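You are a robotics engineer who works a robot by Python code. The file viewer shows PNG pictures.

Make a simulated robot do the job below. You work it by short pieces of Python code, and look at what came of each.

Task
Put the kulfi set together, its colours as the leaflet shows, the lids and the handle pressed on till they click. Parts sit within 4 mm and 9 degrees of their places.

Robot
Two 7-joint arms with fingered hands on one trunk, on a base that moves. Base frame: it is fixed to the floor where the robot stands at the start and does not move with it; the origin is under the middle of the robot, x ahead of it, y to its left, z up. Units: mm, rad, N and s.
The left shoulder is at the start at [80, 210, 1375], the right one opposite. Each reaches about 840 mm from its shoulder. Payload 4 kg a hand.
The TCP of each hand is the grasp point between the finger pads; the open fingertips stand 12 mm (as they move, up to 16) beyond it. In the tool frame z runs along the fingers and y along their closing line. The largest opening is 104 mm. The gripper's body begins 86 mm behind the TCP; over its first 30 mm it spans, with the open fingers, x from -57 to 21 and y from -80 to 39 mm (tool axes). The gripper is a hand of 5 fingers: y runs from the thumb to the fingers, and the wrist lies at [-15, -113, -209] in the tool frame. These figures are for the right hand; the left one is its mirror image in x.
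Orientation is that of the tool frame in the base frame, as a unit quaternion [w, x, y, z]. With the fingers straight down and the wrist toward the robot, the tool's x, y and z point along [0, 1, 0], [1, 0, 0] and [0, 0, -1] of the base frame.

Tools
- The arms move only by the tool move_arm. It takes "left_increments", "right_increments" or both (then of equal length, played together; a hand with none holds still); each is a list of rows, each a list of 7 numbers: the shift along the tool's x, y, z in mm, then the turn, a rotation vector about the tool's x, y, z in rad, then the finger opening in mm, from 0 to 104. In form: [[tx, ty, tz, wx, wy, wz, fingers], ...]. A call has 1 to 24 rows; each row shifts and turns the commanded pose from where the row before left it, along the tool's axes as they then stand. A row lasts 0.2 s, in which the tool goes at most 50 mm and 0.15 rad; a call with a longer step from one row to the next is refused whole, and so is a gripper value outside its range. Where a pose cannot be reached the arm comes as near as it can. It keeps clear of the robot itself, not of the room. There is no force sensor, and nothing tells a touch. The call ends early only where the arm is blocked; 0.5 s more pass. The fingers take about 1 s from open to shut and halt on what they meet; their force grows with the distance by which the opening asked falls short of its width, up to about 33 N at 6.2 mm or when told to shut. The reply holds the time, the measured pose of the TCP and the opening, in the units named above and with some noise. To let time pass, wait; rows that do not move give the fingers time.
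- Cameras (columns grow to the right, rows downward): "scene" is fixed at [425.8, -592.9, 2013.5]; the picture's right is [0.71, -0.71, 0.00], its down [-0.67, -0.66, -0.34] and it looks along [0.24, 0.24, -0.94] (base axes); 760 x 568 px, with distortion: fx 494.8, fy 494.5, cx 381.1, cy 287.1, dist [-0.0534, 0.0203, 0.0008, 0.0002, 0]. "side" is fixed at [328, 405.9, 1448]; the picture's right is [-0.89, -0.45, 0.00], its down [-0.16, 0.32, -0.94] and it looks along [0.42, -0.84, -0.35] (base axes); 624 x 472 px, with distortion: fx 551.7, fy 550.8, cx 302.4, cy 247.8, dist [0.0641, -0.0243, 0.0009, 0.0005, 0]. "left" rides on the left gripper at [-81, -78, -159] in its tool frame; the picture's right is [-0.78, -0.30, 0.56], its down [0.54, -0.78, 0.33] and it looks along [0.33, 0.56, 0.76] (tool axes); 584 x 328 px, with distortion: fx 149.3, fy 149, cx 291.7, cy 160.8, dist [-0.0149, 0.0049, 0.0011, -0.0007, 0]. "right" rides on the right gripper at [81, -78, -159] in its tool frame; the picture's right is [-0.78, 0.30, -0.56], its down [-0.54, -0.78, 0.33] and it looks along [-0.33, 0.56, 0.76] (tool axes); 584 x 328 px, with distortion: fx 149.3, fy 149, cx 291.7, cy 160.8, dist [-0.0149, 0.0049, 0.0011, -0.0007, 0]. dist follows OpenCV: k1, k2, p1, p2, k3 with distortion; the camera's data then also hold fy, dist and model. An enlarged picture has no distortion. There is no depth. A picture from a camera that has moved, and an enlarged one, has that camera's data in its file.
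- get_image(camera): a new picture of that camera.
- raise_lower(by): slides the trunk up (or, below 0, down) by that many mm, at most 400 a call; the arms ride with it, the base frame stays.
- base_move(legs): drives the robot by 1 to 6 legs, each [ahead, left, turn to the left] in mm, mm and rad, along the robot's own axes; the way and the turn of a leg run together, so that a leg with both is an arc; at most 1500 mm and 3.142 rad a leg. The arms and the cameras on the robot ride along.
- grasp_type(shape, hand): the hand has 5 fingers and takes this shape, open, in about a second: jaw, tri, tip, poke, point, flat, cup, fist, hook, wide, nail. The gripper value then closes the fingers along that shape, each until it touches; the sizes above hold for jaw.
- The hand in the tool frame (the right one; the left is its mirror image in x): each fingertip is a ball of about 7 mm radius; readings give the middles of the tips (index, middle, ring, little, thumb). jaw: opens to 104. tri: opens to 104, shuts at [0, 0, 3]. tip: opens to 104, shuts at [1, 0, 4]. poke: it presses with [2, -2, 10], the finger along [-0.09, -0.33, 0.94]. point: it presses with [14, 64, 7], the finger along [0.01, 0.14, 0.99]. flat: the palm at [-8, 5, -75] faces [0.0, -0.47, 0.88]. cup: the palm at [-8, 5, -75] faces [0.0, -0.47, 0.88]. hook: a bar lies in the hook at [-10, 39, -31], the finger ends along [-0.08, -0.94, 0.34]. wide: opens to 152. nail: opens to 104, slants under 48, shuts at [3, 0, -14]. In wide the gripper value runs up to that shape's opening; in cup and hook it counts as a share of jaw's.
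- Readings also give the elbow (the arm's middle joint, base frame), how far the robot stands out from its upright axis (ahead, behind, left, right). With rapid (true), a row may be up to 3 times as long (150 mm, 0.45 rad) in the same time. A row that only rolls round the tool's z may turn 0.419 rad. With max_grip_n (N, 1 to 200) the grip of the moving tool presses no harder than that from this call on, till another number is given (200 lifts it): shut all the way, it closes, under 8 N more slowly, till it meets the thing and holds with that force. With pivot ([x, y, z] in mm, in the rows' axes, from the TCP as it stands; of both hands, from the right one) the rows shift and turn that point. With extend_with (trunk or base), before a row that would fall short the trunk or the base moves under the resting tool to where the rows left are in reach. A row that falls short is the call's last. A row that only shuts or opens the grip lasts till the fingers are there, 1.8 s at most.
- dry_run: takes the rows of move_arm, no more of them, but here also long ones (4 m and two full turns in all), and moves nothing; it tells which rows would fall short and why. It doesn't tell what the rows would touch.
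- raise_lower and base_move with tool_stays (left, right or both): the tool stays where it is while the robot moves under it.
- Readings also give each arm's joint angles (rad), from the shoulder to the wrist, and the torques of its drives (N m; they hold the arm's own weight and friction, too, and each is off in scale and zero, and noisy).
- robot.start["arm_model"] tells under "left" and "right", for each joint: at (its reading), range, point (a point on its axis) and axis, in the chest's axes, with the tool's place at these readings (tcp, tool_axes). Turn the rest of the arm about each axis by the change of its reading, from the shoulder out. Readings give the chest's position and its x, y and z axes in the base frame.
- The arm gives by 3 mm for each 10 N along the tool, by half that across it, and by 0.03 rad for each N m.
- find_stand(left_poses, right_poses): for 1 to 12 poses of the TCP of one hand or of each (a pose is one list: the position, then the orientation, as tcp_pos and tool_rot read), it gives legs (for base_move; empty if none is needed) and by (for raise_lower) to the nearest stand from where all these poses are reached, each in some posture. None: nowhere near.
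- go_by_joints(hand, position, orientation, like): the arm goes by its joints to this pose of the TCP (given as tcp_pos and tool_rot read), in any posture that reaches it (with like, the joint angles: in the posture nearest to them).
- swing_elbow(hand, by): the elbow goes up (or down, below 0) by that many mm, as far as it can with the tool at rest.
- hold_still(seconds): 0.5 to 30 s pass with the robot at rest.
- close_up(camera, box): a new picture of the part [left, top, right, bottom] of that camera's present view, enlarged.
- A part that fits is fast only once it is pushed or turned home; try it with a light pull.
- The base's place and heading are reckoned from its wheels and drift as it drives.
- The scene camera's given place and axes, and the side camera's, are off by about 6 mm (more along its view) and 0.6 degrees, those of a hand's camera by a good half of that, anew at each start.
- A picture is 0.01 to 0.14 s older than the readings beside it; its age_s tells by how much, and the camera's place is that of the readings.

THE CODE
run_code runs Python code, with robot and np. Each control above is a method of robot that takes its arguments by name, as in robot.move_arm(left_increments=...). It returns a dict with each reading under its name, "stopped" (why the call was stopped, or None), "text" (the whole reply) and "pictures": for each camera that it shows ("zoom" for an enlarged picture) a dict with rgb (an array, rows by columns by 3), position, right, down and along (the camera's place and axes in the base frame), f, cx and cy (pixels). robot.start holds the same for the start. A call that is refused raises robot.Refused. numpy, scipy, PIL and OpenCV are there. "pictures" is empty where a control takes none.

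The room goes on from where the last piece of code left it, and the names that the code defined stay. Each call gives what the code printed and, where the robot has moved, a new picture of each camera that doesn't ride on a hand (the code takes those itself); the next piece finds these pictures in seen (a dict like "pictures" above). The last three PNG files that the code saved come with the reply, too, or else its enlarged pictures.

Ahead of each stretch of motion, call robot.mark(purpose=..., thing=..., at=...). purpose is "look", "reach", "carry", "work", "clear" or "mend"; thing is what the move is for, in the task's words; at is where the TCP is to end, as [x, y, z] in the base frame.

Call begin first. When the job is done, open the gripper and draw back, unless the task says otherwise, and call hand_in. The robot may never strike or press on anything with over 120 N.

Request:
begin()

```text
The code runs in /workdir/runs/start0.
t: 0.0
left_tcp_pos: [487.1, -84.5, 1334.7]
left_tool_rot: [0.0, 0.708, 0.707, 0.0]
left_width: 103.8
left_shape: jaw
left_fingertips: [[-5.2, 58.2, 3.1], [10.5, 59.0, 3.9], [28.2, 60.1, -0.8], [42.3, 56.8, -19.3], [0.5, -58.2, 2.2]]
left_joint angles: [-0.003, 1.984, -1.433, 1.389, -1.827, 1.662, -1.778]
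left_joint torques: [-1.08, 11.21, 5.15, -2.66, -0.9, -0.26, -0.03]
left_elbow: [352.5, 228.9, 1492.7]
right_tcp_pos: [364.6, -438.1, 1349.8]
right_tool_rot: [-0.001, 0.707, 0.708, 0.0]
right_width: 103.7
right_shape: jaw
right_fingertips: [[5.2, 58.4, 2.7], [-10.6, 58.3, 4.7], [-27.7, 60.0, 0.0], [-43.6, 56.8, -18.2], [-0.4, -58.7, 2.0]]
right_joint angles: [1.438, 1.37, -0.527, 1.777, 1.396, -1.986, 0.105]
right_joint torques: [0.18, 13.31, 3.35, 1.34, -0.25, 0.57, 0.01]
right_elbow: [107.2, -498.5, 1297.8]
trunk travel left (down, up): [-750.0, 90.0]
robot x, y, heading: [1.9, 0.8, -0.001]
stands out: [563.0, 270.0, 285.0, 560.0]
chest position: [4.7, -3.3, 1375.1]
chest axes: [[1.0, 0.0, -0.0023], [0.0, 1.0, 0.0016], [0.0023, -0.0016, 1.0]]
at 0 s; pictures: scene, side
```

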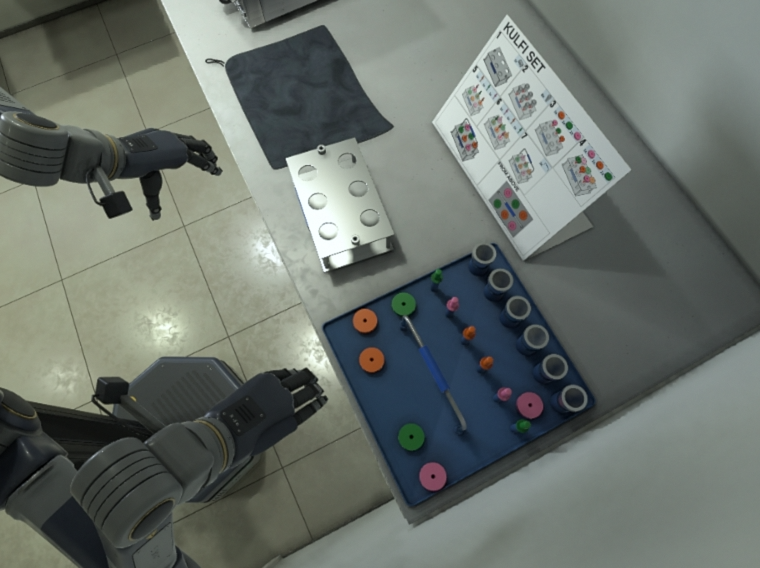

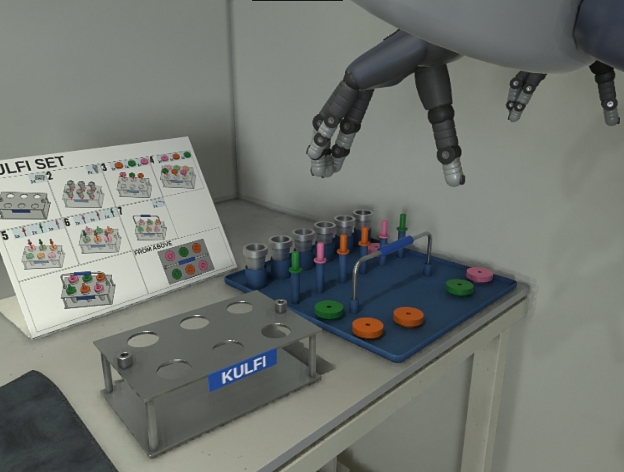

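```python
print(robot.start.keys())
from PIL import Image
def sv(p,n): Image.fromarray(p['rgb']).save(n)
r=robot.close_up(camera='scene',box=[425,10,635,265]); sv(r['pictures']['zoom'],'a.png'); print(r['text'])
r=robot.close_up(camera='side',box=[0,130,240,340]); sv(r['pictures']['zoom'],'b.png'); print(r['text'])
for k,v in robot.start['pictures'].items(): print(k,{a:b for a,b in v.items() if a!='rgb'})
print(robot.start['arm_model'])
```

```text
dict_keys(['stopped', 'text', 't', 'left_tcp_pos', 'left_tool_rot', 'left_width', 'left_shape', 'left_fingertips', 'left_joint angles', 'left_joint torques', 'left_elbow', 'right_tcp_pos', 'right_tool_rot', 'right_width', 'right_shape', 'right_fingertips', 'right_joint angles', 'right_joint torques', 'right_elbow', 'trunk travel left (down, up)', 'robot x, y, heading', 'stands out', 'chest position', 'chest axes', 'pictures', 'arm_model'])
2.16 times; it has an f, cx and cy of its own
2.25 times; it has an f, cx and cy of its own
scene {'position': array([ 425.8, -592.9, 2013.5]), 'right': array([ 0.7053, -0.7089,  0.    ]), 'down': array([-0.6673, -0.664 , -0.3373]), 'along': array([ 0.2391,  0.2379, -0.9414]), 'f': 494.8, 'cx': 381.1, 'cy': 287.1, 'fy': 494.5, 'dist': array([-0.0534,  0.0203,  0.0008,  0.0002,  0.    ]), 'model': 'radial', 'age_s': 0.044}
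right {'position': array([ 287.1, -357. , 1507.5]), 'right': array([ 0.2975, -0.7762,  0.556 ]), 'down': array([-0.7776, -0.5348, -0.3307]), 'along': array([ 0.554 , -0.3339, -0.7625]), 'f': 149.3, 'cx': 291.7, 'cy': 160.8, 'fy': 149.0, 'dist': array([-0.0149,  0.0049,  0.0011, -0.0007,  0.    ]), 'model': 'radial', 'age_s': 0.025}
left {'position': array([ 407.4, -165.4, 1492.4]), 'right': array([-0.2961, -0.776 , -0.5569]), 'down': array([-0.7776,  0.5344, -0.3313]), 'along': array([ 0.5547,  0.335 , -0.7616]), 'f': 149.3, 'cx': 291.7, 'cy': 160.8, 'fy': 149.0, 'dist': array([-0.0149,  0.0049,  0.0011, -0.0007,  0.    ]), 'model': 'radial', 'age_s': 0.031}
side {'position': array([ 328. ,  405.9, 1448. ]), 'right': array([-0.8949, -0.4462,  0.    ]), 'down': array([-0.1573,  0.3154, -0.9358]), 'along': array([ 0.4175, -0.8375, -0.3524]), 'f': 551.7, 'cx': 302.4, 'cy': 247.8, 'fy': 550.8, 'dist': array([ 0.0641, -0.0243,  0.0009,  0.0005,  0.    ]), 'model': 'radial', 'age_s': 0.048}
{'left': {'at': [-0.00332, 1.98392, -1.43239, 1.38858, -1.82753, 1.6619, -1.77779], 'range': [[-1.8675, 1.8675], [-1.15192, 2.16421], [-2.56563, 2.56563], [0.03491, 2.56563], [-2.86234, 2.86234], [-2.00713, 2.00713], [-3.00197, 3.00197]], 'point': [[76.7, 212.3, 69.9], [76.8, 212.2, -0.1], [159.2, 211.9, 36.3], [352.5, 231.2, 118.4], [344.7, 134.2, 130.1], [366.7, -64.5, 170.6], [409.0, -64.7, 114.9]], 'axis': [[-0.0023, 0.0016, 1.0], [-0.0034, -1.0, 0.0016], [-0.915, 0.0024, -0.4035], [0.3992, -0.1407, -0.906], [-0.1078, 0.9741, -0.1988], [0.7792, 0.207, 0.5915], [-0.605, 0.0021, 0.7962]], 'slides': [False, False, False, False, False, False, False], 'tcp': [481.0, -80.1, -38.1], 'tool_axes': [[0.0001, 1.0, -0.0026], [1.0, -0.0001, 0.004], [0.004, -0.0026, -1.0]]}, 'right': {'at': [1.43833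, 1.36956, -0.52657, 1.77657, 1.39644, -1.98549, 0.10437], 'range': [[-1.8675, 1.8675], [-1.15192, 2.16421], [-2.56563, 2.56563], [0.03491, 2.56563], [-2.86234, 2.86234], [-2.00713, 2.00713], [-3.00197, 3.00197]], 'point': [[76.7, -207.7, 70.6], [76.8, -207.8, 0.6], [88.5, -295.3, -17.2], [105.4, -497.2, -75.8], [147.0, -468.5, 8.3], [245.2, -448.6, 185.9], [287.5, -448.7, 130.2]], 'axis': [[0.0023, -0.0016, -1.0], [-0.9912, -0.1321, -0.0021], [0.1299, -0.9716, -0.198], [-0.8449, -0.213, 0.4908], [0.4815, 0.0972, 0.871], [0.0831, -0.9944, 0.065], [0.6046, -0.0016, -0.7966]], 'slides': [False, False, False, False, False, False, False], 'tcp': [359.4, -434.1, -22.9], 'tool_axes': [[-0.0001, 1.0, -0.0021], [1.0, 0.0001, 0.0034], [0.0034, -0.0021, -1.0]]}}
at 0 s; pictures: a.png, b.png
```

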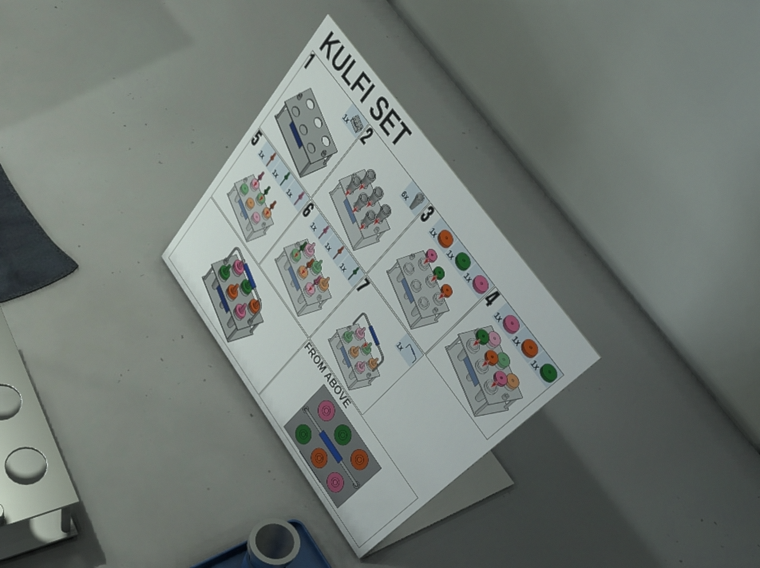

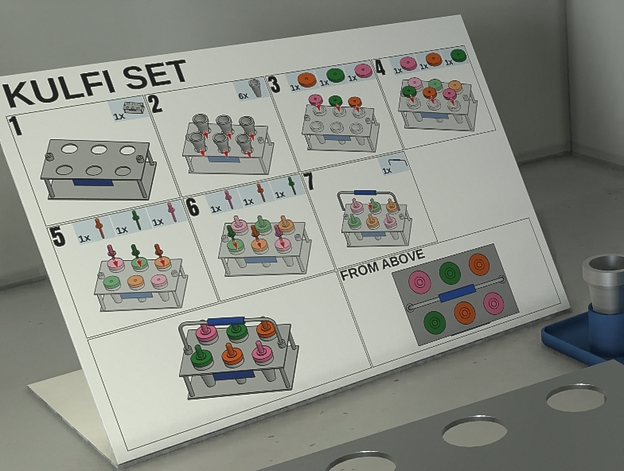

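```python
r=robot.close_up(camera='side',box=[0,165,110,250]); sv(r['pictures']['zoom'],'a.png')
r=robot.close_up(camera='side',box=[100,140,210,225]); sv(r['pictures']['zoom'],'b.png')
r=robot.close_up(camera='side',box=[20,200,170,315]); sv(r['pictures']['zoom'],'c.png')
```

```text
at 0 s; pictures: a.png, b.png, c.png
```

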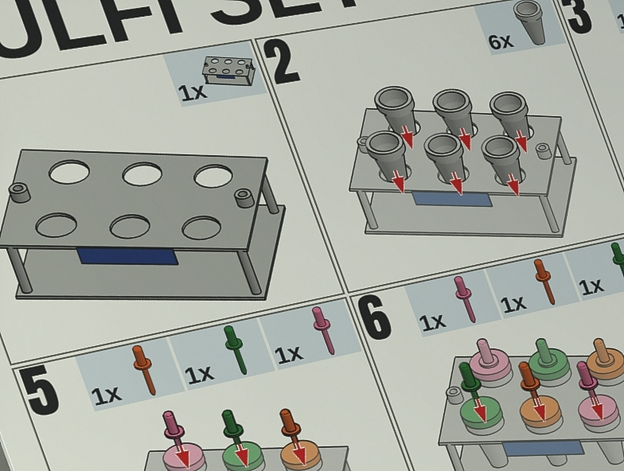

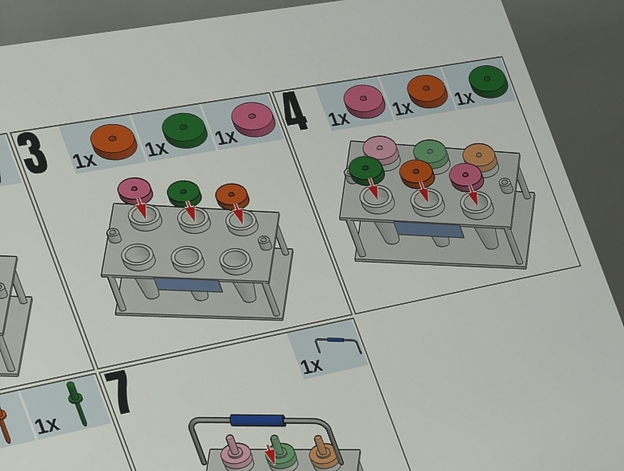

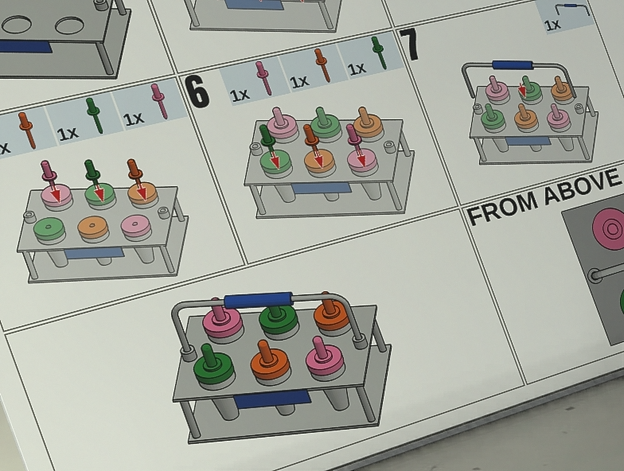

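```python
r=robot.close_up(camera='side',box=[220,195,380,315]); sv(r['pictures']['zoom'],'a.png')
r=robot.close_up(camera='side',box=[335,195,520,340]); sv(r['pictures']['zoom'],'b.png')
r=robot.close_up(camera='side',box=[85,280,335,465]); sv(r['pictures']['zoom'],'c.png')
```

```text
at 0 s; pictures: a.png, b.png, c.png
```

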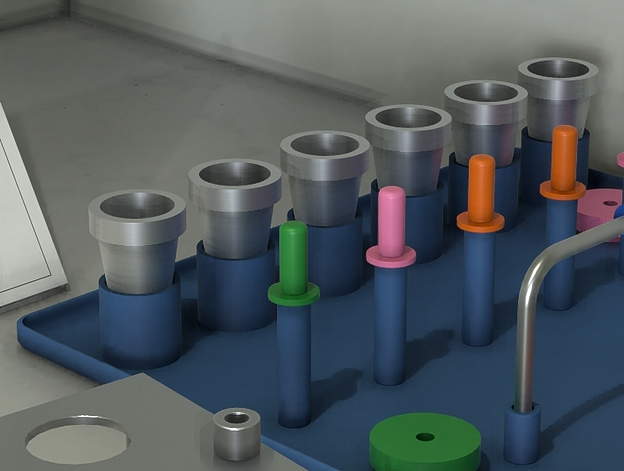

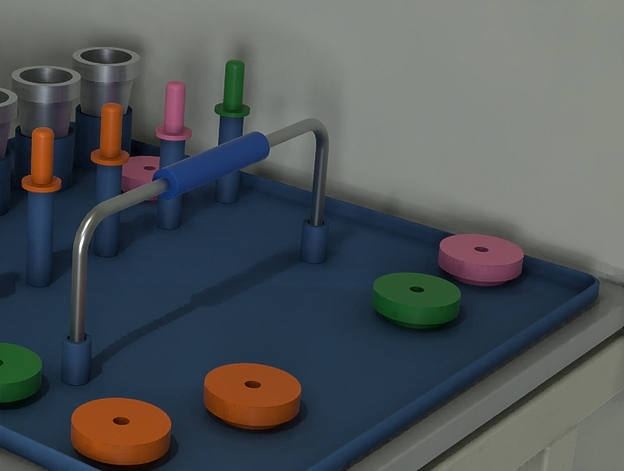

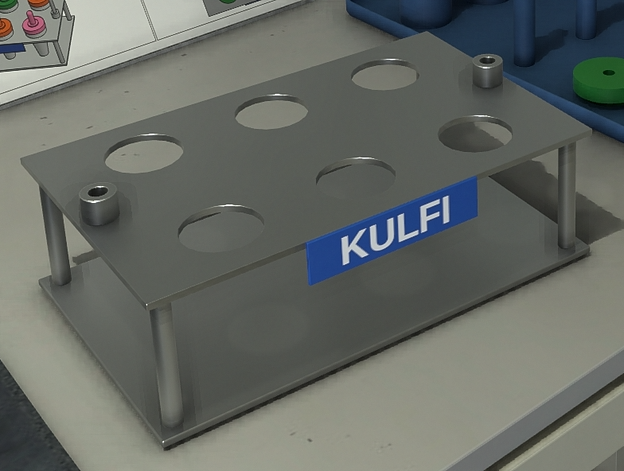

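```python
r=robot.close_up(camera='scene',box=[420,235,600,440]); sv(r['pictures']['zoom'],'a.png')
r=robot.close_up(camera='scene',box=[320,280,550,510]); sv(r['pictures']['zoom'],'b.png')
r=robot.close_up(camera='scene',box=[260,130,420,280]); sv(r['pictures']['zoom'],'c.png')
```

```text
at 0 s; pictures: a.png, b.png, c.png
```

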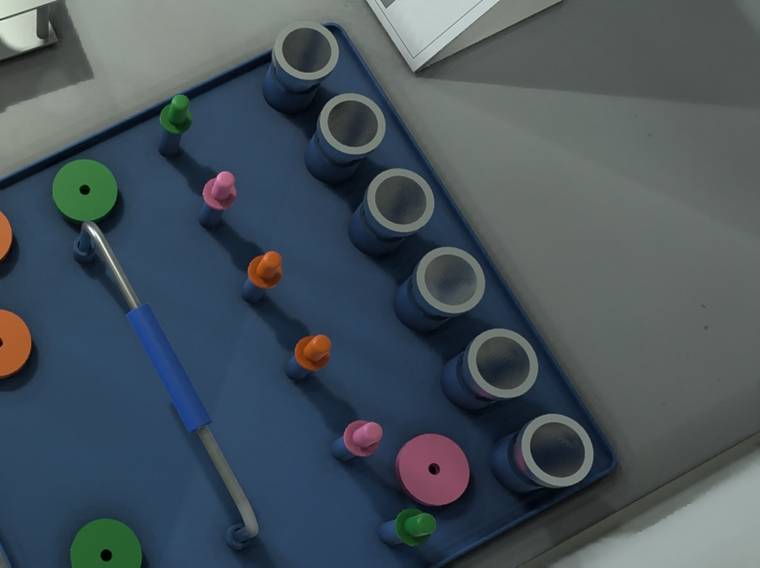

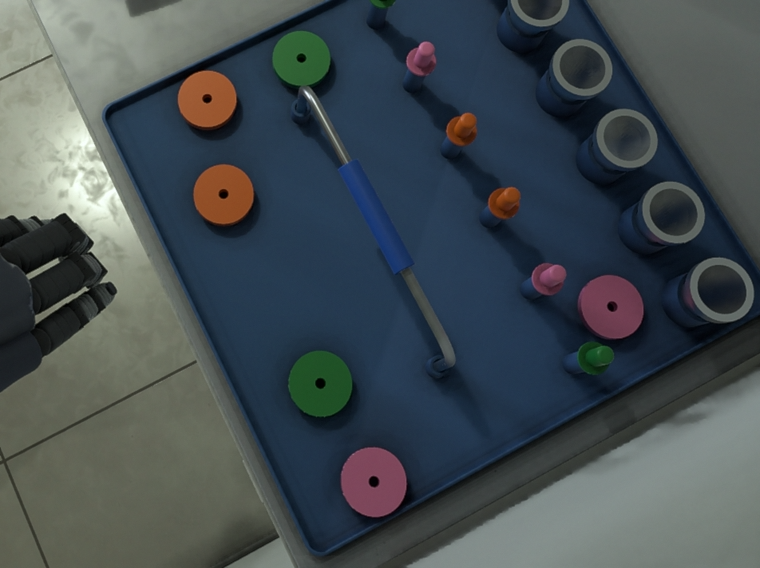

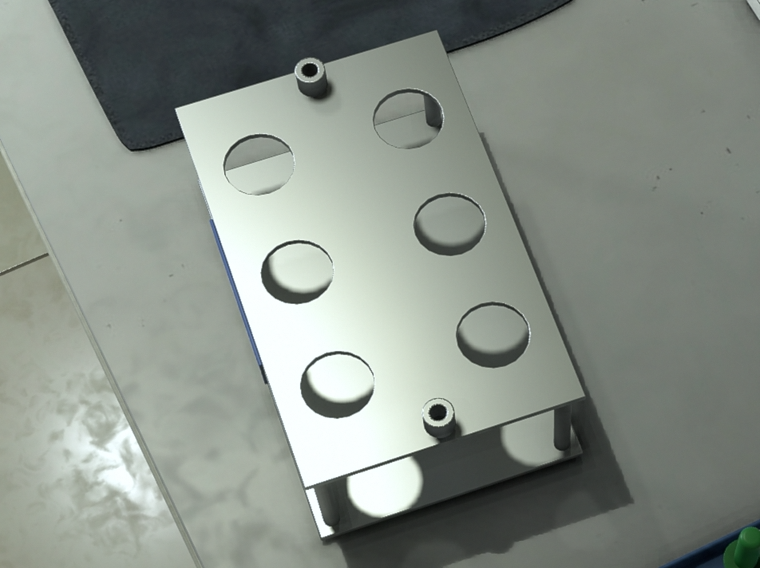

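```python
import cv2, pickle, os
from scipy.spatial.transform import Rotation as Rot
from scipy.optimize import least_squares
np.set_printoptions(precision=2,suppress=True,linewidth=160)
r=robot.get_image(camera='left'); pl=r['pictures']['left']; print(r['text'])
r=robot.get_image(camera='right'); pr=r['pictures']['right']
Image.fromarray(pl['rgb']).resize((1168,656),Image.LANCZOS).save('a.png')
Image.fromarray(pr['rgb']).resize((1168,656),Image.LANCZOS).save('b.png')
r=robot.close_up(camera='side',box=[150,230,230,295]); sv(r['pictures']['zoom'],'c.png');print({a:b for a,b in r['pictures']['zoom'].items() if a!='rgb'})
```

```text
taken
{'position': array([ 328. ,  405.9, 1448. ]), 'right': array([-0.89, -0.45,  0.  ]), 'down': array([-0.16,  0.32, -0.94]), 'along': array([ 0.42, -0.84, -0.35]), 'f': 3997.4, 'cx': 1123.6, 'cy': 129.1, 'age_s': 0.048}
at 0 s; pictures: a.png, b.png, c.png
```

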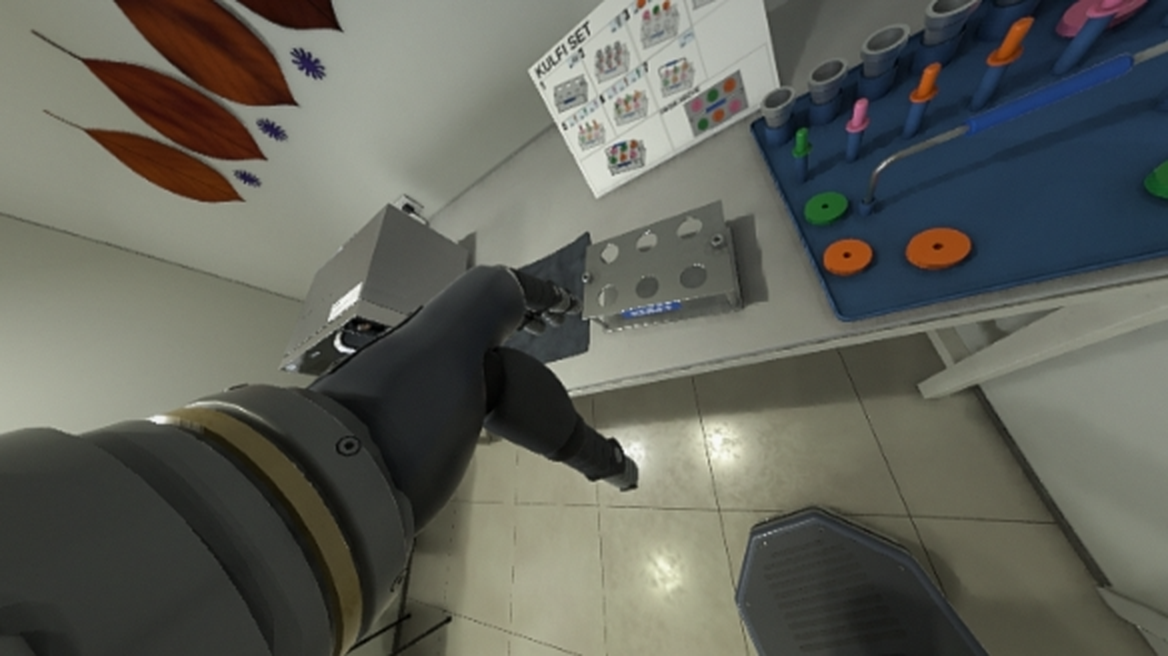

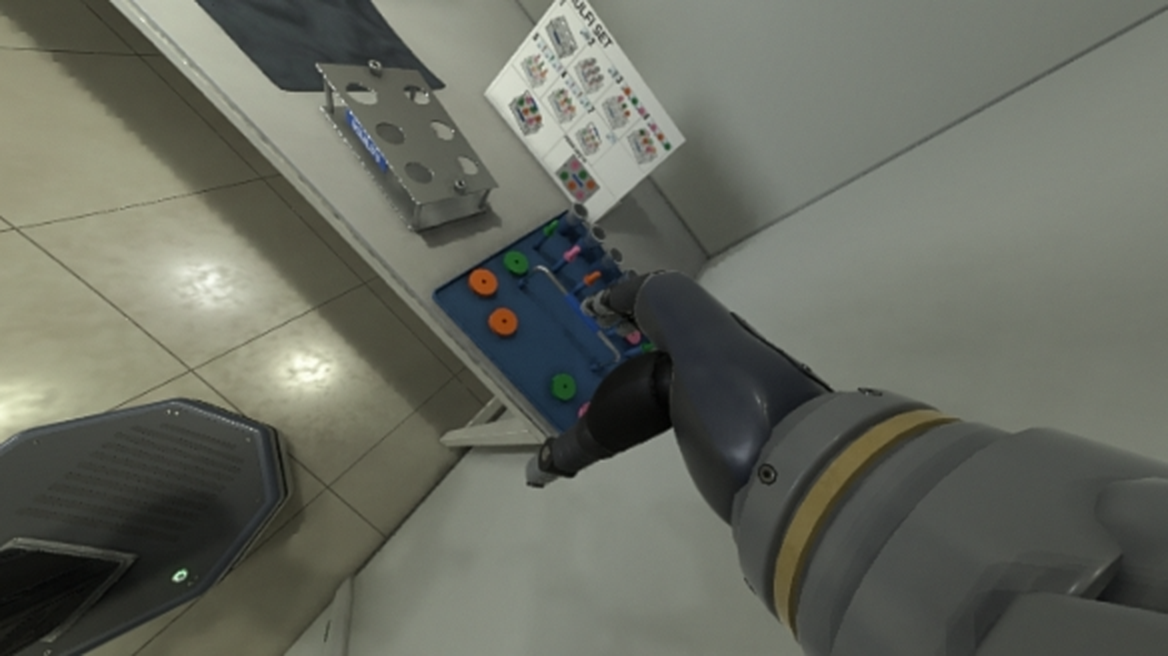

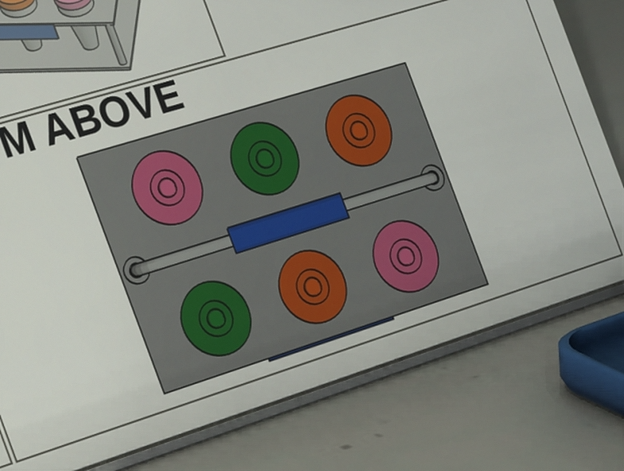

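```python
def cammat(p): return np.array([p['right'],p['down'],p['along']],float)  # rows
def orth(M):
    u,s,vt=np.linalg.svd(M); return u@vt
def norm_xy(p,uv):
    uv=np.atleast_2d(np.array(uv,float))
    if 'dist' in p and p.get('dist') is not None:
        K=np.array([[p['f'],0,p['cx']],[0,p.get('fy',p['f']),p['cy']],[0,0,1]])
        return cv2.undistortPointsIter(uv.reshape(-1,1,2),K,np.array(p['dist'],float),None,None,(3,50,1e-9)).reshape(-1,2)
    return (uv-[p['cx'],p['cy']])/p['f']
def to_px(p,xy):
    xy=np.atleast_2d(xy)
    if 'dist' in p and p.get('dist') is not None:
        k1,k2,p1,p2,k3=p['dist']; x,y=xy.T; r2=x*x+y*y; k=1+k1*r2+k2*r2**2+k3*r2**3
        xd=x*k+2*p1*x*y+p2*(r2+2*x*x); yd=y*k+p1*(r2+2*y*y)+2*p2*x*y
        return np.c_[xd*p['f']+p['cx'],yd*p.get('fy',p['f'])+p['cy']]
    return xy*p['f']+[p['cx'],p['cy']]
def ray(p,uv):
    xy=norm_xy(p,uv)[0]; d=orth(cammat(p)).T@np.r_[xy,1]; return np.array(p['position'],float),d/np.linalg.norm(d)
def tri(rays):
    A=np.zeros((3,3));b=np.zeros(3)
    for o,d in rays:
        M=np.eye(3)-np.outer(d,d);A+=M;b+=M@o
    X=np.linalg.solve(A,b)
    return X,[round(float(np.linalg.norm(np.cross(X-o,d))),1) for o,d in rays]
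def proj(p,X):
    c=(np.atleast_2d(X)-p['position'])@orth(cammat(p)).T
    return to_px(p,c[:,:2]/c[:,2:])
S=robot.start['pictures']
obs={
'lidO1':{'scene':(365,320.5),'side':(368,325),'left':(847/2,256/2),'right':(483/2,282/2)},
'lidO2':{'scene':(371.5,360),'side':(408,314),'left':(938/2,246/2),'right':(503/2,321/2)},
'lidG1':{'scene':(403.5,304),'side':(329.5,307),'left':(825/2,206/2),'right':(516/2,261/2)},
'lidG2':{'scene':(411.5,437),'side':(460,284.5),'right':(563/2,387/2)},
'lidP1':{'scene':(432.5,476.5),'side':(479.5,272)},
'lidP2':{'scene':(530,405.5),'side':(375.5,244.5)},
'sockL':{'scene':(322,148.5),'side':(124,355),'right':(375/2,64/2)},
'sockR':{'scene':(355.5,239),'side':(281,302),'left':(717/2,239/2),'right':(460/2,184/2)},
'hFL':{'scene':(308,173),'side':(173,371),'left':(608/2,297/2),'right':(361/2,93/2)},
'hFM':{'scene':(318,201),'side':(228,350),'left':(646/2,287/2),'right':(389/2,133/2)},
'hFR':{'scene':(328.5,231),'side':(276,331),'left':(693/2,276/2),'right':(419/2,172/2)},
'hBL':{'scene':(347,161),'side':(143,339),'left':(610/2,253/2),'right':(417/2,94/2)},
'hBM':{'scene':(358,188.5),'side':(194.5,322.5),'left':(646/2,241/2),'right':(442/2,130/2)},
'hBR':{'scene':(369.5,218),'side':(239.5,308),'left':(689/2,228/2),'right':(467/2,166/2)},
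'c1':{'scene':(484,253),'side':(255,247.5),'left':(778/2,98/2)},
'c2':{'scene':(501,279),'side':(280,239.5)},
'c3':{'scene':(518,307),'side':(303,232)},
'c4':{'scene':(536,336.5),'side':(325,225)},
'c5':{'scene':(554,366),'side':(345,219)},
'c6':{'scene':(574,398),'side':(363.5,213)},
}
P0={}
for k,o in obs.items():
    X,e=tri([ray(S[c],uv) for c,uv in o.items()]); X2,e2=tri([ray(S[c],o[c]) for c in ('scene','side')]); P0[k]=X2; print(k,X,e,X2,e2)
```

```text
lidO1 [ 597.59 -363.   1006.36] [8.1, 6.4, 1.7, 5.5] [ 598.77 -368.6  1006.35] [5.8, 5.8]
lidO2 [ 549.99 -431.87 1006.17] [6.8, 6.0, 1.5, 6.8] [ 550.2  -437.52 1005.57] [4.7, 4.7]
lidG1 [ 681.8  -394.33 1007.14] [8.0, 7.3, 1.8, 7.2] [ 682.54 -401.02 1006.2 ] [5.7, 5.7]
lidG2 [ 496.94 -595.32 1004.58] [7.7, 7.1, 8.1] [ 496.96 -601.29 1005.71] [5.6, 5.6]
lidP1 [ 473.51 -680.25 1005.91] [4.5, 4.5] [ 473.51 -680.25 1005.91] [4.5, 4.5]
lidP2 [ 709.35 -727.68 1010.83] [2.7, 2.7] [ 709.35 -727.68 1010.83] [2.7, 2.7]
sockL [ 795.44  -27.85 1081.86] [8.1, 4.1, 7.5] [ 799.63  -32.87 1079.85] [4.1, 4.1]
sockR [ 692.8  -241.   1081.14] [8.4, 6.0, 2.6, 5.4] [ 694.97 -247.1  1081.38] [5.4, 5.4]
hFL [ 734.97  -43.77 1066.14] [8.9, 4.7, 3.4, 4.9] [ 739.02  -49.34 1064.42] [4.8, 4.8]
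hFM [ 702.06 -112.51 1067.35] [9.1, 6.0, 2.7, 5.6] [ 705.17 -118.56 1065.94] [5.8, 5.8]
hFR [ 669.29 -182.8  1068.56] [8.1, 6.0, 2.2, 4.5] [ 671.38 -188.1  1067.63] [5.7, 5.7]
hBL [ 818.11  -84.9  1068.22] [7.4, 4.3, 2.5, 4.7] [ 821.47  -89.77 1067.37] [4.1, 4.1]
hBM [ 785.87 -153.36 1067.97] [7.6, 5.5, 2.4, 4.7] [ 788.38 -158.49 1067.45] [5.0, 5.0]
hBR [ 753.77 -222.43 1066.22] [7.0, 5.2, 2.4, 4.3] [ 755.65 -227.2  1066.59] [4.7, 4.7]
c1 [ 865.86 -452.17 1069.3 ] [4.3, 6.0, 4.5] [ 865.19 -454.9  1070.38] [4.5, 4.5]
c2 [ 844.88 -517.61 1070.44] [5.5, 5.5] [ 844.88 -517.61 1070.44] [5.5, 5.5]
c3 [ 823.53 -580.36 1070.27] [5.1, 5.1] [ 823.53 -580.36 1070.27] [5.1, 5.1]
c4 [ 801.62 -644.36 1070.1 ] [5.2, 5.2] [ 801.62 -644.36 1070.1 ] [5.2, 5.2]
c5 [ 780.38 -706.25 1069.37] [5.8, 5.8] [ 780.38 -706.25 1069.37] [5.8, 5.8]
c6 [ 759.99 -771.66 1068.17] [5.4, 5.4] [ 759.99 -771.66 1068.17] [5.4, 5.4]
at 0 s; pictures: none, as the robot has not moved
```

```python
from scipy import ndimage as ndi
SIZE={'scene':(760,568),'side':(624,472),'left':(584,328),'right':(584,328)}
def zoom_at(cam,base,X,half_mm=None,z=6.0):
    W,H=SIZE[cam]; u,v=proj(base,X)[0]
    if half_mm is not None:
        d=(np.array(X)-base['position'])@base['along']; hh=max(half_mm*base['f']/d,H/z/2)
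    else: hh=H/z/2
    hw=hh*W/H
    u=np.clip(u,hw,W-hw); v=np.clip(v,hh,H-hh)
    r=robot.close_up(camera=cam,box=[int(round(u-hw)),int(round(v-hh)),int(round(u+hw)),int(round(v+hh))])
    return r['pictures']['zoom']
def onplane(p,uv,z):
    xy=norm_xy(p,uv); d=np.c_[xy,np.ones(len(xy))]@orth(cammat(p)); o=np.array(p['position'],float)
    return o+d*((z-o[2])/d[:,2])[:,None]
def mont(ims,cols=3,scale=1.0):
    ims=[cv2.resize(i,None,fx=scale,fy=scale,interpolation=cv2.INTER_AREA) if scale!=1 else i for i in ims]
    h=max(i.shape[0] for i in ims); w=max(i.shape[1] for i in ims); rows=(len(ims)+cols-1)//cols
    M=np.zeros((h*rows,w*cols,3),np.uint8)
    for k,i in enumerate(ims): M[k//cols*h:k//cols*h+i.shape[0],k%cols*w:k%cols*w+i.shape[1]]=i
    return M
def save(M,n): Image.fromarray(M).save(n)
z1=zoom_at('side',S['side'],P0['c1']+[0,0,-35]); z2=zoom_at('side',S['side'],P0['lidO1']); z3=zoom_at('side',S['side'],P0['sockR']); z4=zoom_at('side',S['side'],P0['sockL'])
save(mont([z['rgb'] for z in (z1,z2,z3,z4)],2),'a.png')
z5=zoom_at('scene',S['scene'],P0['c1']); z6=zoom_at('scene',S['scene'],P0['lidG1']); z7=zoom_at('scene',S['scene'],P0['sockR']); z8=zoom_at('scene',S['scene'],P0['lidP2'])
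save(mont([z['rgb'] for z in (z5,z6,z7,z8)],2),'b.png')
```

```text
at 0 s; pictures: a.png, b.png
```

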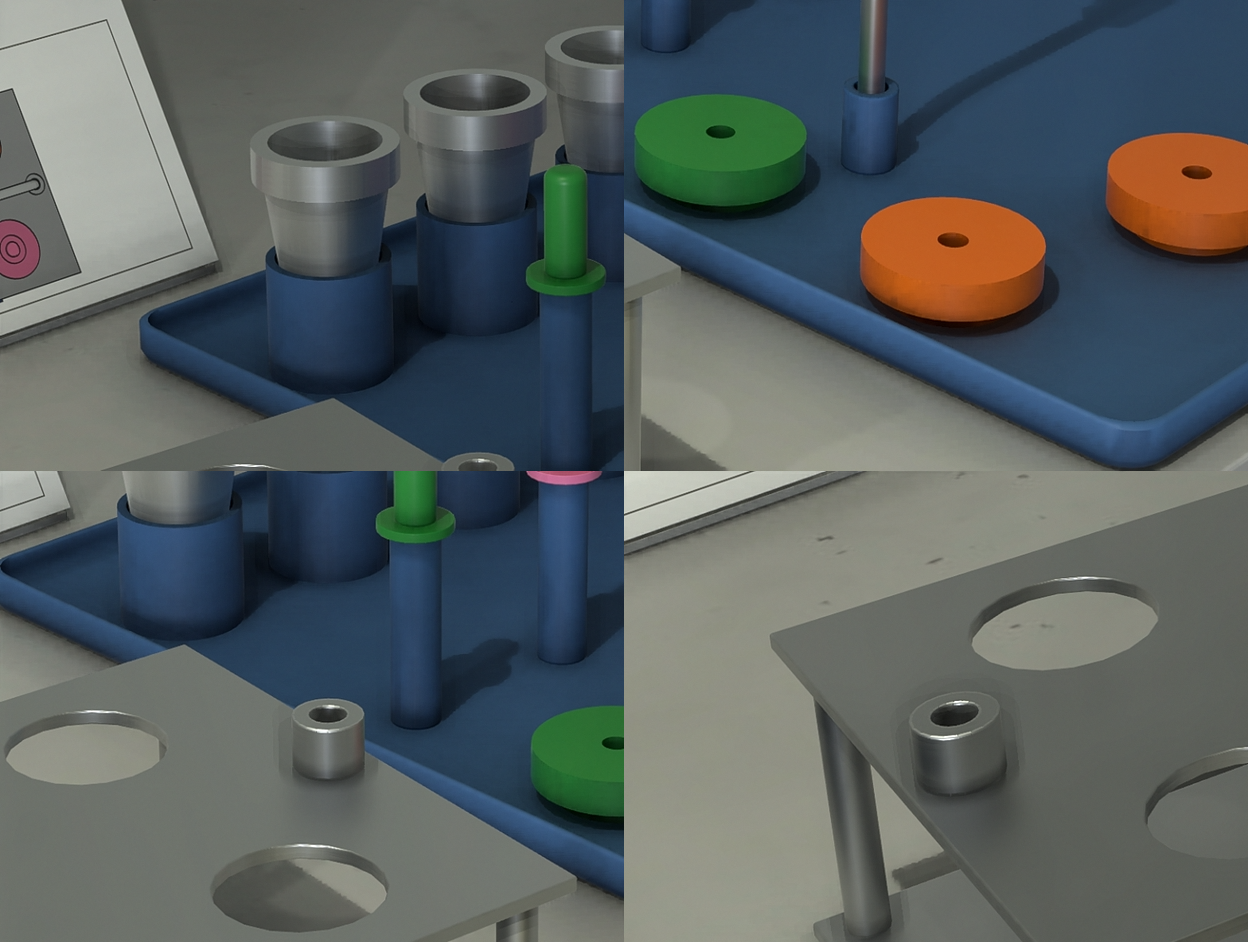

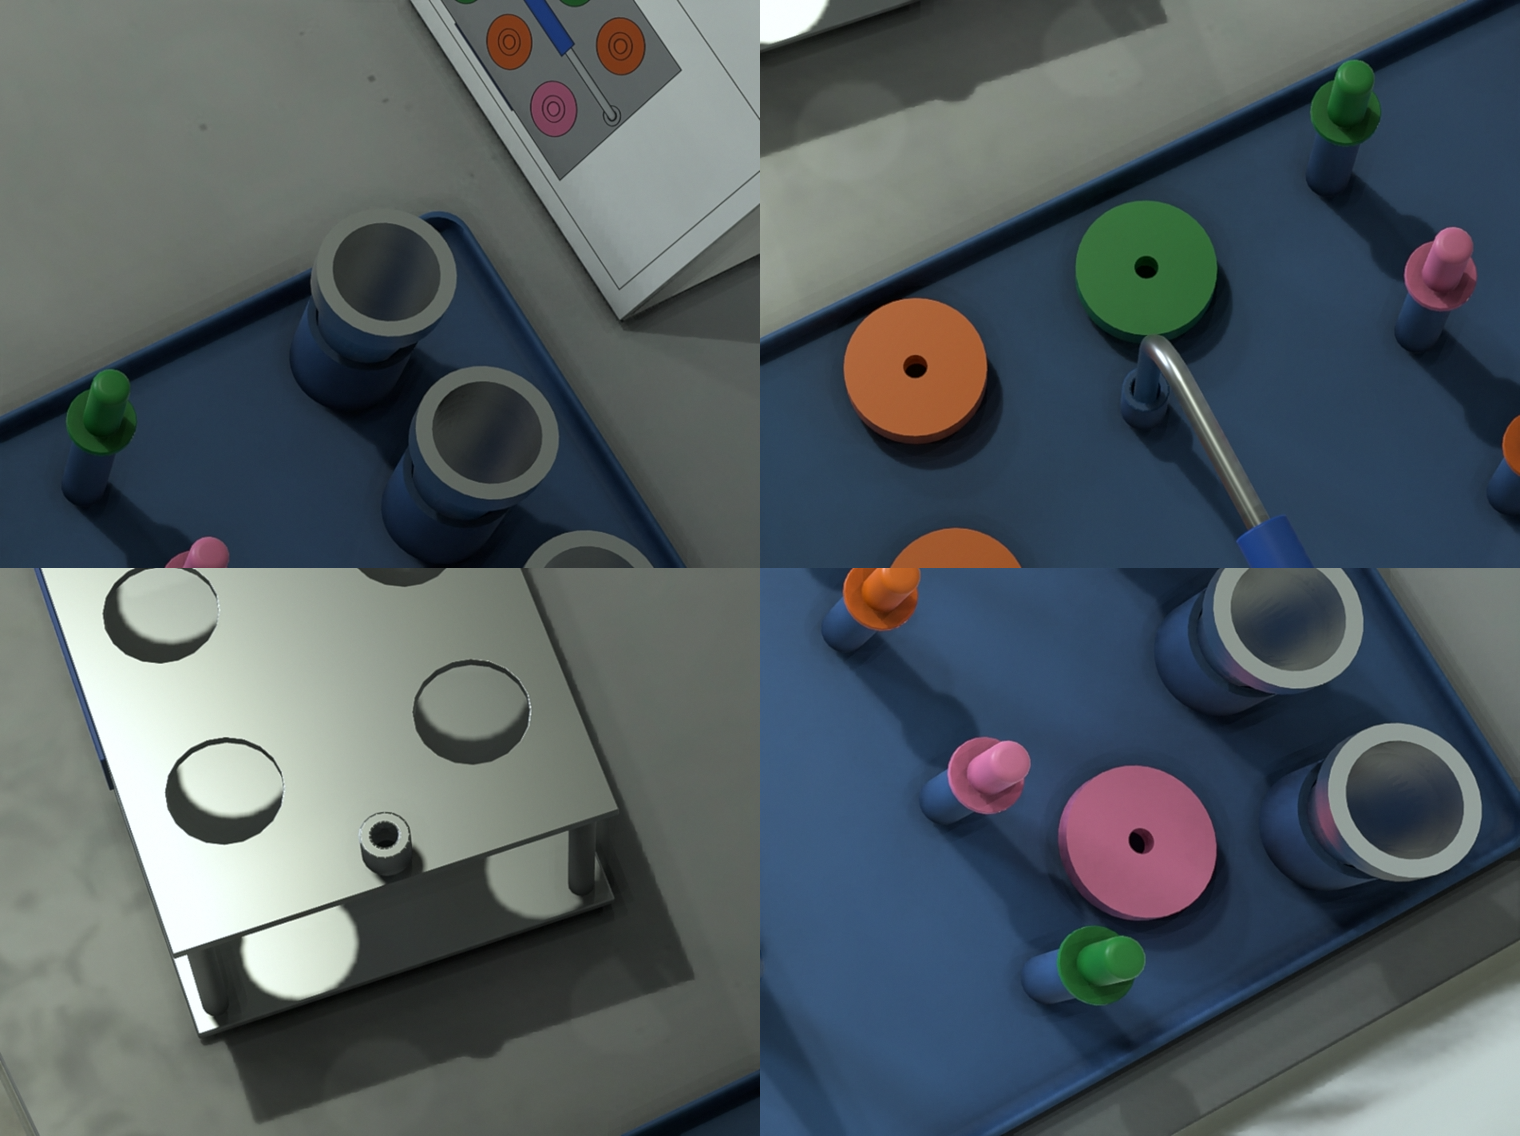

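```python
def circ(C,r,n=90,N=None):
    a=np.linspace(0,2*np.pi,n,endpoint=False)
    if N is None: e1,e2=np.array([1.,0,0]),np.array([0,1.,0])
    else:
        N=np.array(N,float)/np.linalg.norm(N); e1=np.cross([0,1,0],N); e1/=np.linalg.norm(e1); e2=np.cross(N,e1)
    return np.array(C)+r*(np.outer(np.cos(a),e1)+np.outer(np.sin(a),e2))
def gradimg(p,s=1.0):
    im=p['rgb'].astype(np.float32); im=np.sqrt(im+8)*16
    gx=np.stack([ndi.gaussian_filter(im[...,c],s,order=(0,1)) for c in range(3)],-1)
    gy=np.stack([ndi.gaussian_filter(im[...,c],s,order=(1,0)) for c in range(3)],-1)
    return gx,gy
def samp(im,uv):
    sh=uv.shape[:-1]; uv=uv.reshape(-1,2).astype(np.float32)
    out=np.stack([ndi.map_coordinates(im[...,c],[uv[:,1],uv[:,0]],order=1,cval=0) for c in range(im.shape[2])],-1)
    return out.reshape(sh+(im.shape[2],))
def curve_score(G,uv,cap=6):
    t=np.roll(uv,-1,0)-np.roll(uv,1,0); n=np.c_[t[:,1],-t[:,0]]; n/=np.linalg.norm(n,axis=1)[:,None]
    g=samp(G[0],uv)*n[:,:1]+samp(G[1],uv)*n[:,1:]
    m=np.linalg.norm(g,axis=1); return np.mean(cap*np.tanh(m/cap))
def fit_circles(p,C0,radii,search=4.0,step=0.5,free_r=True,dz=None,cap=8):
    # concentric horizontal circles (radii, with height offsets dz); centre is searched at height C0[2]
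    from scipy.optimize import minimize
    dz=[0]*len(radii) if dz is None else dz
    C0=np.array(C0,float); G=gradimg(p,2.0)
    def sc(G,x):
        rr=[r*(x[2] if len(x)>2 else 1) for r in radii]
        return np.mean([curve_score(G,proj(p,circ(C0+[x[0],x[1],d],r,72)),cap) for r,d in zip(rr,dz)])
    best=max(((sc(G,(a,b)),a,b) for a in np.arange(-search,search+.01,step) for b in np.arange(-search,search+.01,step)))
    x=np.array([best[1],best[2],1.0]) if free_r else np.array(best[1:])
    for GG in (G,gradimg(p,1.0)):
        sim=np.vstack([x]+[x+np.eye(len(x))[i]*([.3,.3,.01][i]) for i in range(len(x))])
        x=minimize(lambda x:-sc(GG,x),x,method='Nelder-Mead',options=dict(initial_simplex=sim,xatol=1e-3,fatol=1e-4)).x
    return C0+[x[0],x[1],0],(x[2] if free_r else 1.0),sc(GG,x)
def draw(im,p,pts,col=(255,0,0),closed=True,dots=False):
    uv=proj(p,pts)
    if dots:
        for q in uv: cv2.circle(im,(int(q[0]*16),int(q[1]*16)),16,col,-1,cv2.LINE_AA,4)
    else: cv2.polylines(im,[np.round(uv*16).astype(np.int32)],closed,col,1,cv2.LINE_AA,4)
def crop(im,p,X,h=110,w=None):
    w=w or h; u,v=proj(p,X)[0]; M=np.float32([[1,0,w-u],[0,1,h-v]]); M[:,2]=np.round(M[:,2]); return cv2.warpAffine(im,M,(2*w,2*h))
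Z={}; FIT={}
def kind(k): return 'lid' if k.startswith('lid') else 'sock' if k.startswith('sock') else 'hole' if k[0]=='h' else 'cone'
RAD={'lid':[24,4],'sock':[8.5,4.5],'hole':[20.5],'cone':[24,18]}
for cam,fn in (('scene','a.png'),('side','b.png')):
    ims=[]
    for k in obs:
        if cam=='side' and k=='lidP2': continue
        C0=onplane(S[cam],obs[k][cam],P0[k][2])[0]
        p=zoom_at(cam,S[cam],C0); Z[cam,k]=p
        C,s,sc=fit_circles(p,C0,RAD[kind(k)],search=3,step=0.75)
        FIT[cam,k]=(C,s); print(cam,k,C,round(s*RAD[kind(k)][0],2),round(sc,2))
        im=p['rgb'].copy()
        for r_ in RAD[kind(k)]: draw(im,p,circ(C,r_*s,36),dots=True)
        ims.append(crop(im,p,C,115))
    save(mont(ims,5),fn)
```

```text
scene lidO1 [ 604.6  -366.5  1006.35] 25.32 8.0
scene lidO2 [ 555.82 -435.82 1005.57] 25.35 7.99
scene lidG1 [ 688.84 -398.88 1006.2 ] 25.31 7.89
scene lidG2 [ 502.58 -599.89 1005.71] 25.46 7.9
scene lidP1 [ 478.67 -680.08 1005.91] 25.63 7.99
scene lidP2 [ 713.44 -726.69 1010.83] 25.33 7.77
scene sockL [ 803.08  -27.26 1079.85] 8.67 7.99
scene sockR [ 700.57 -243.25 1081.38] 8.31 7.7
scene hFL [ 743.21  -45.66 1064.42] 20.93 7.55
scene hFM [ 710.24 -115.09 1065.94] 21.09 7.89
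scene hFR [ 675.85 -186.12 1067.63] 20.43 7.81
scene hBL [ 826.31  -86.85 1067.37] 21.02 7.8
scene hBM [ 793.49 -155.83 1067.45] 20.9 8.0
scene hBR [ 760.1  -225.51 1066.59] 20.33 7.89
scene c1 [ 870.98 -453.33 1070.38] 24.43 7.04
scene c2 [ 849.96 -516.6  1070.44] 24.54 7.97
scene c3 [ 829.   -580.   1070.27] 24.61 7.95
scene c4 [ 807.96 -643.44 1070.1 ] 24.72 7.71
scene c5 [ 787.31 -707.08 1069.37] 24.68 7.96
scene c6 [ 766.76 -770.86 1068.17] 24.65 7.99
side lidO1 [ 593.42 -368.88 1006.35] 25.35 7.47
side lidO2 [ 545.25 -439.62 1005.57] 25.35 7.62
side lidG1 [ 677.59 -400.8  1006.2 ] 25.19 7.54
side lidG2 [ 492.5  -602.24 1005.71] 25.22 7.66
side lidP1 [ 468.83 -681.28 1005.91] 25.1 7.43
side sockL [ 793.93  -32.41 1079.85] 9.21 7.01
side sockR [ 689.14 -245.45 1081.38] 9.07 7.67
side hFL [ 734.3   -52.11 1064.42] 20.89 4.61
side hFM [ 699.81 -120.2  1065.94] 20.92 3.9
side hFR [ 665.04 -186.88 1067.63] 20.73 6.62
side hBL [ 815.12  -88.27 1067.37] 20.66 6.67
side hBM [ 782.   -157.22 1067.45] 20.61 6.54
side hBR [ 750.1  -227.7  1066.59] 20.63 6.19
side c1 [ 858.99 -453.2  1070.38] 24.25 6.63
side c2 [ 837.84 -515.86 1070.44] 24.14 6.99
side c3 [ 817.21 -579.35 1070.27] 24.2 7.47
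side c4 [ 796.15 -642.19 1070.1 ] 24.21 7.67
side c5 [ 776.2  -707.15 1069.37] 24.18 7.65
side c6 [ 756.43 -773.57 1068.17] 24.23 7.55
at 0 s; pictures: a.png, b.png
```

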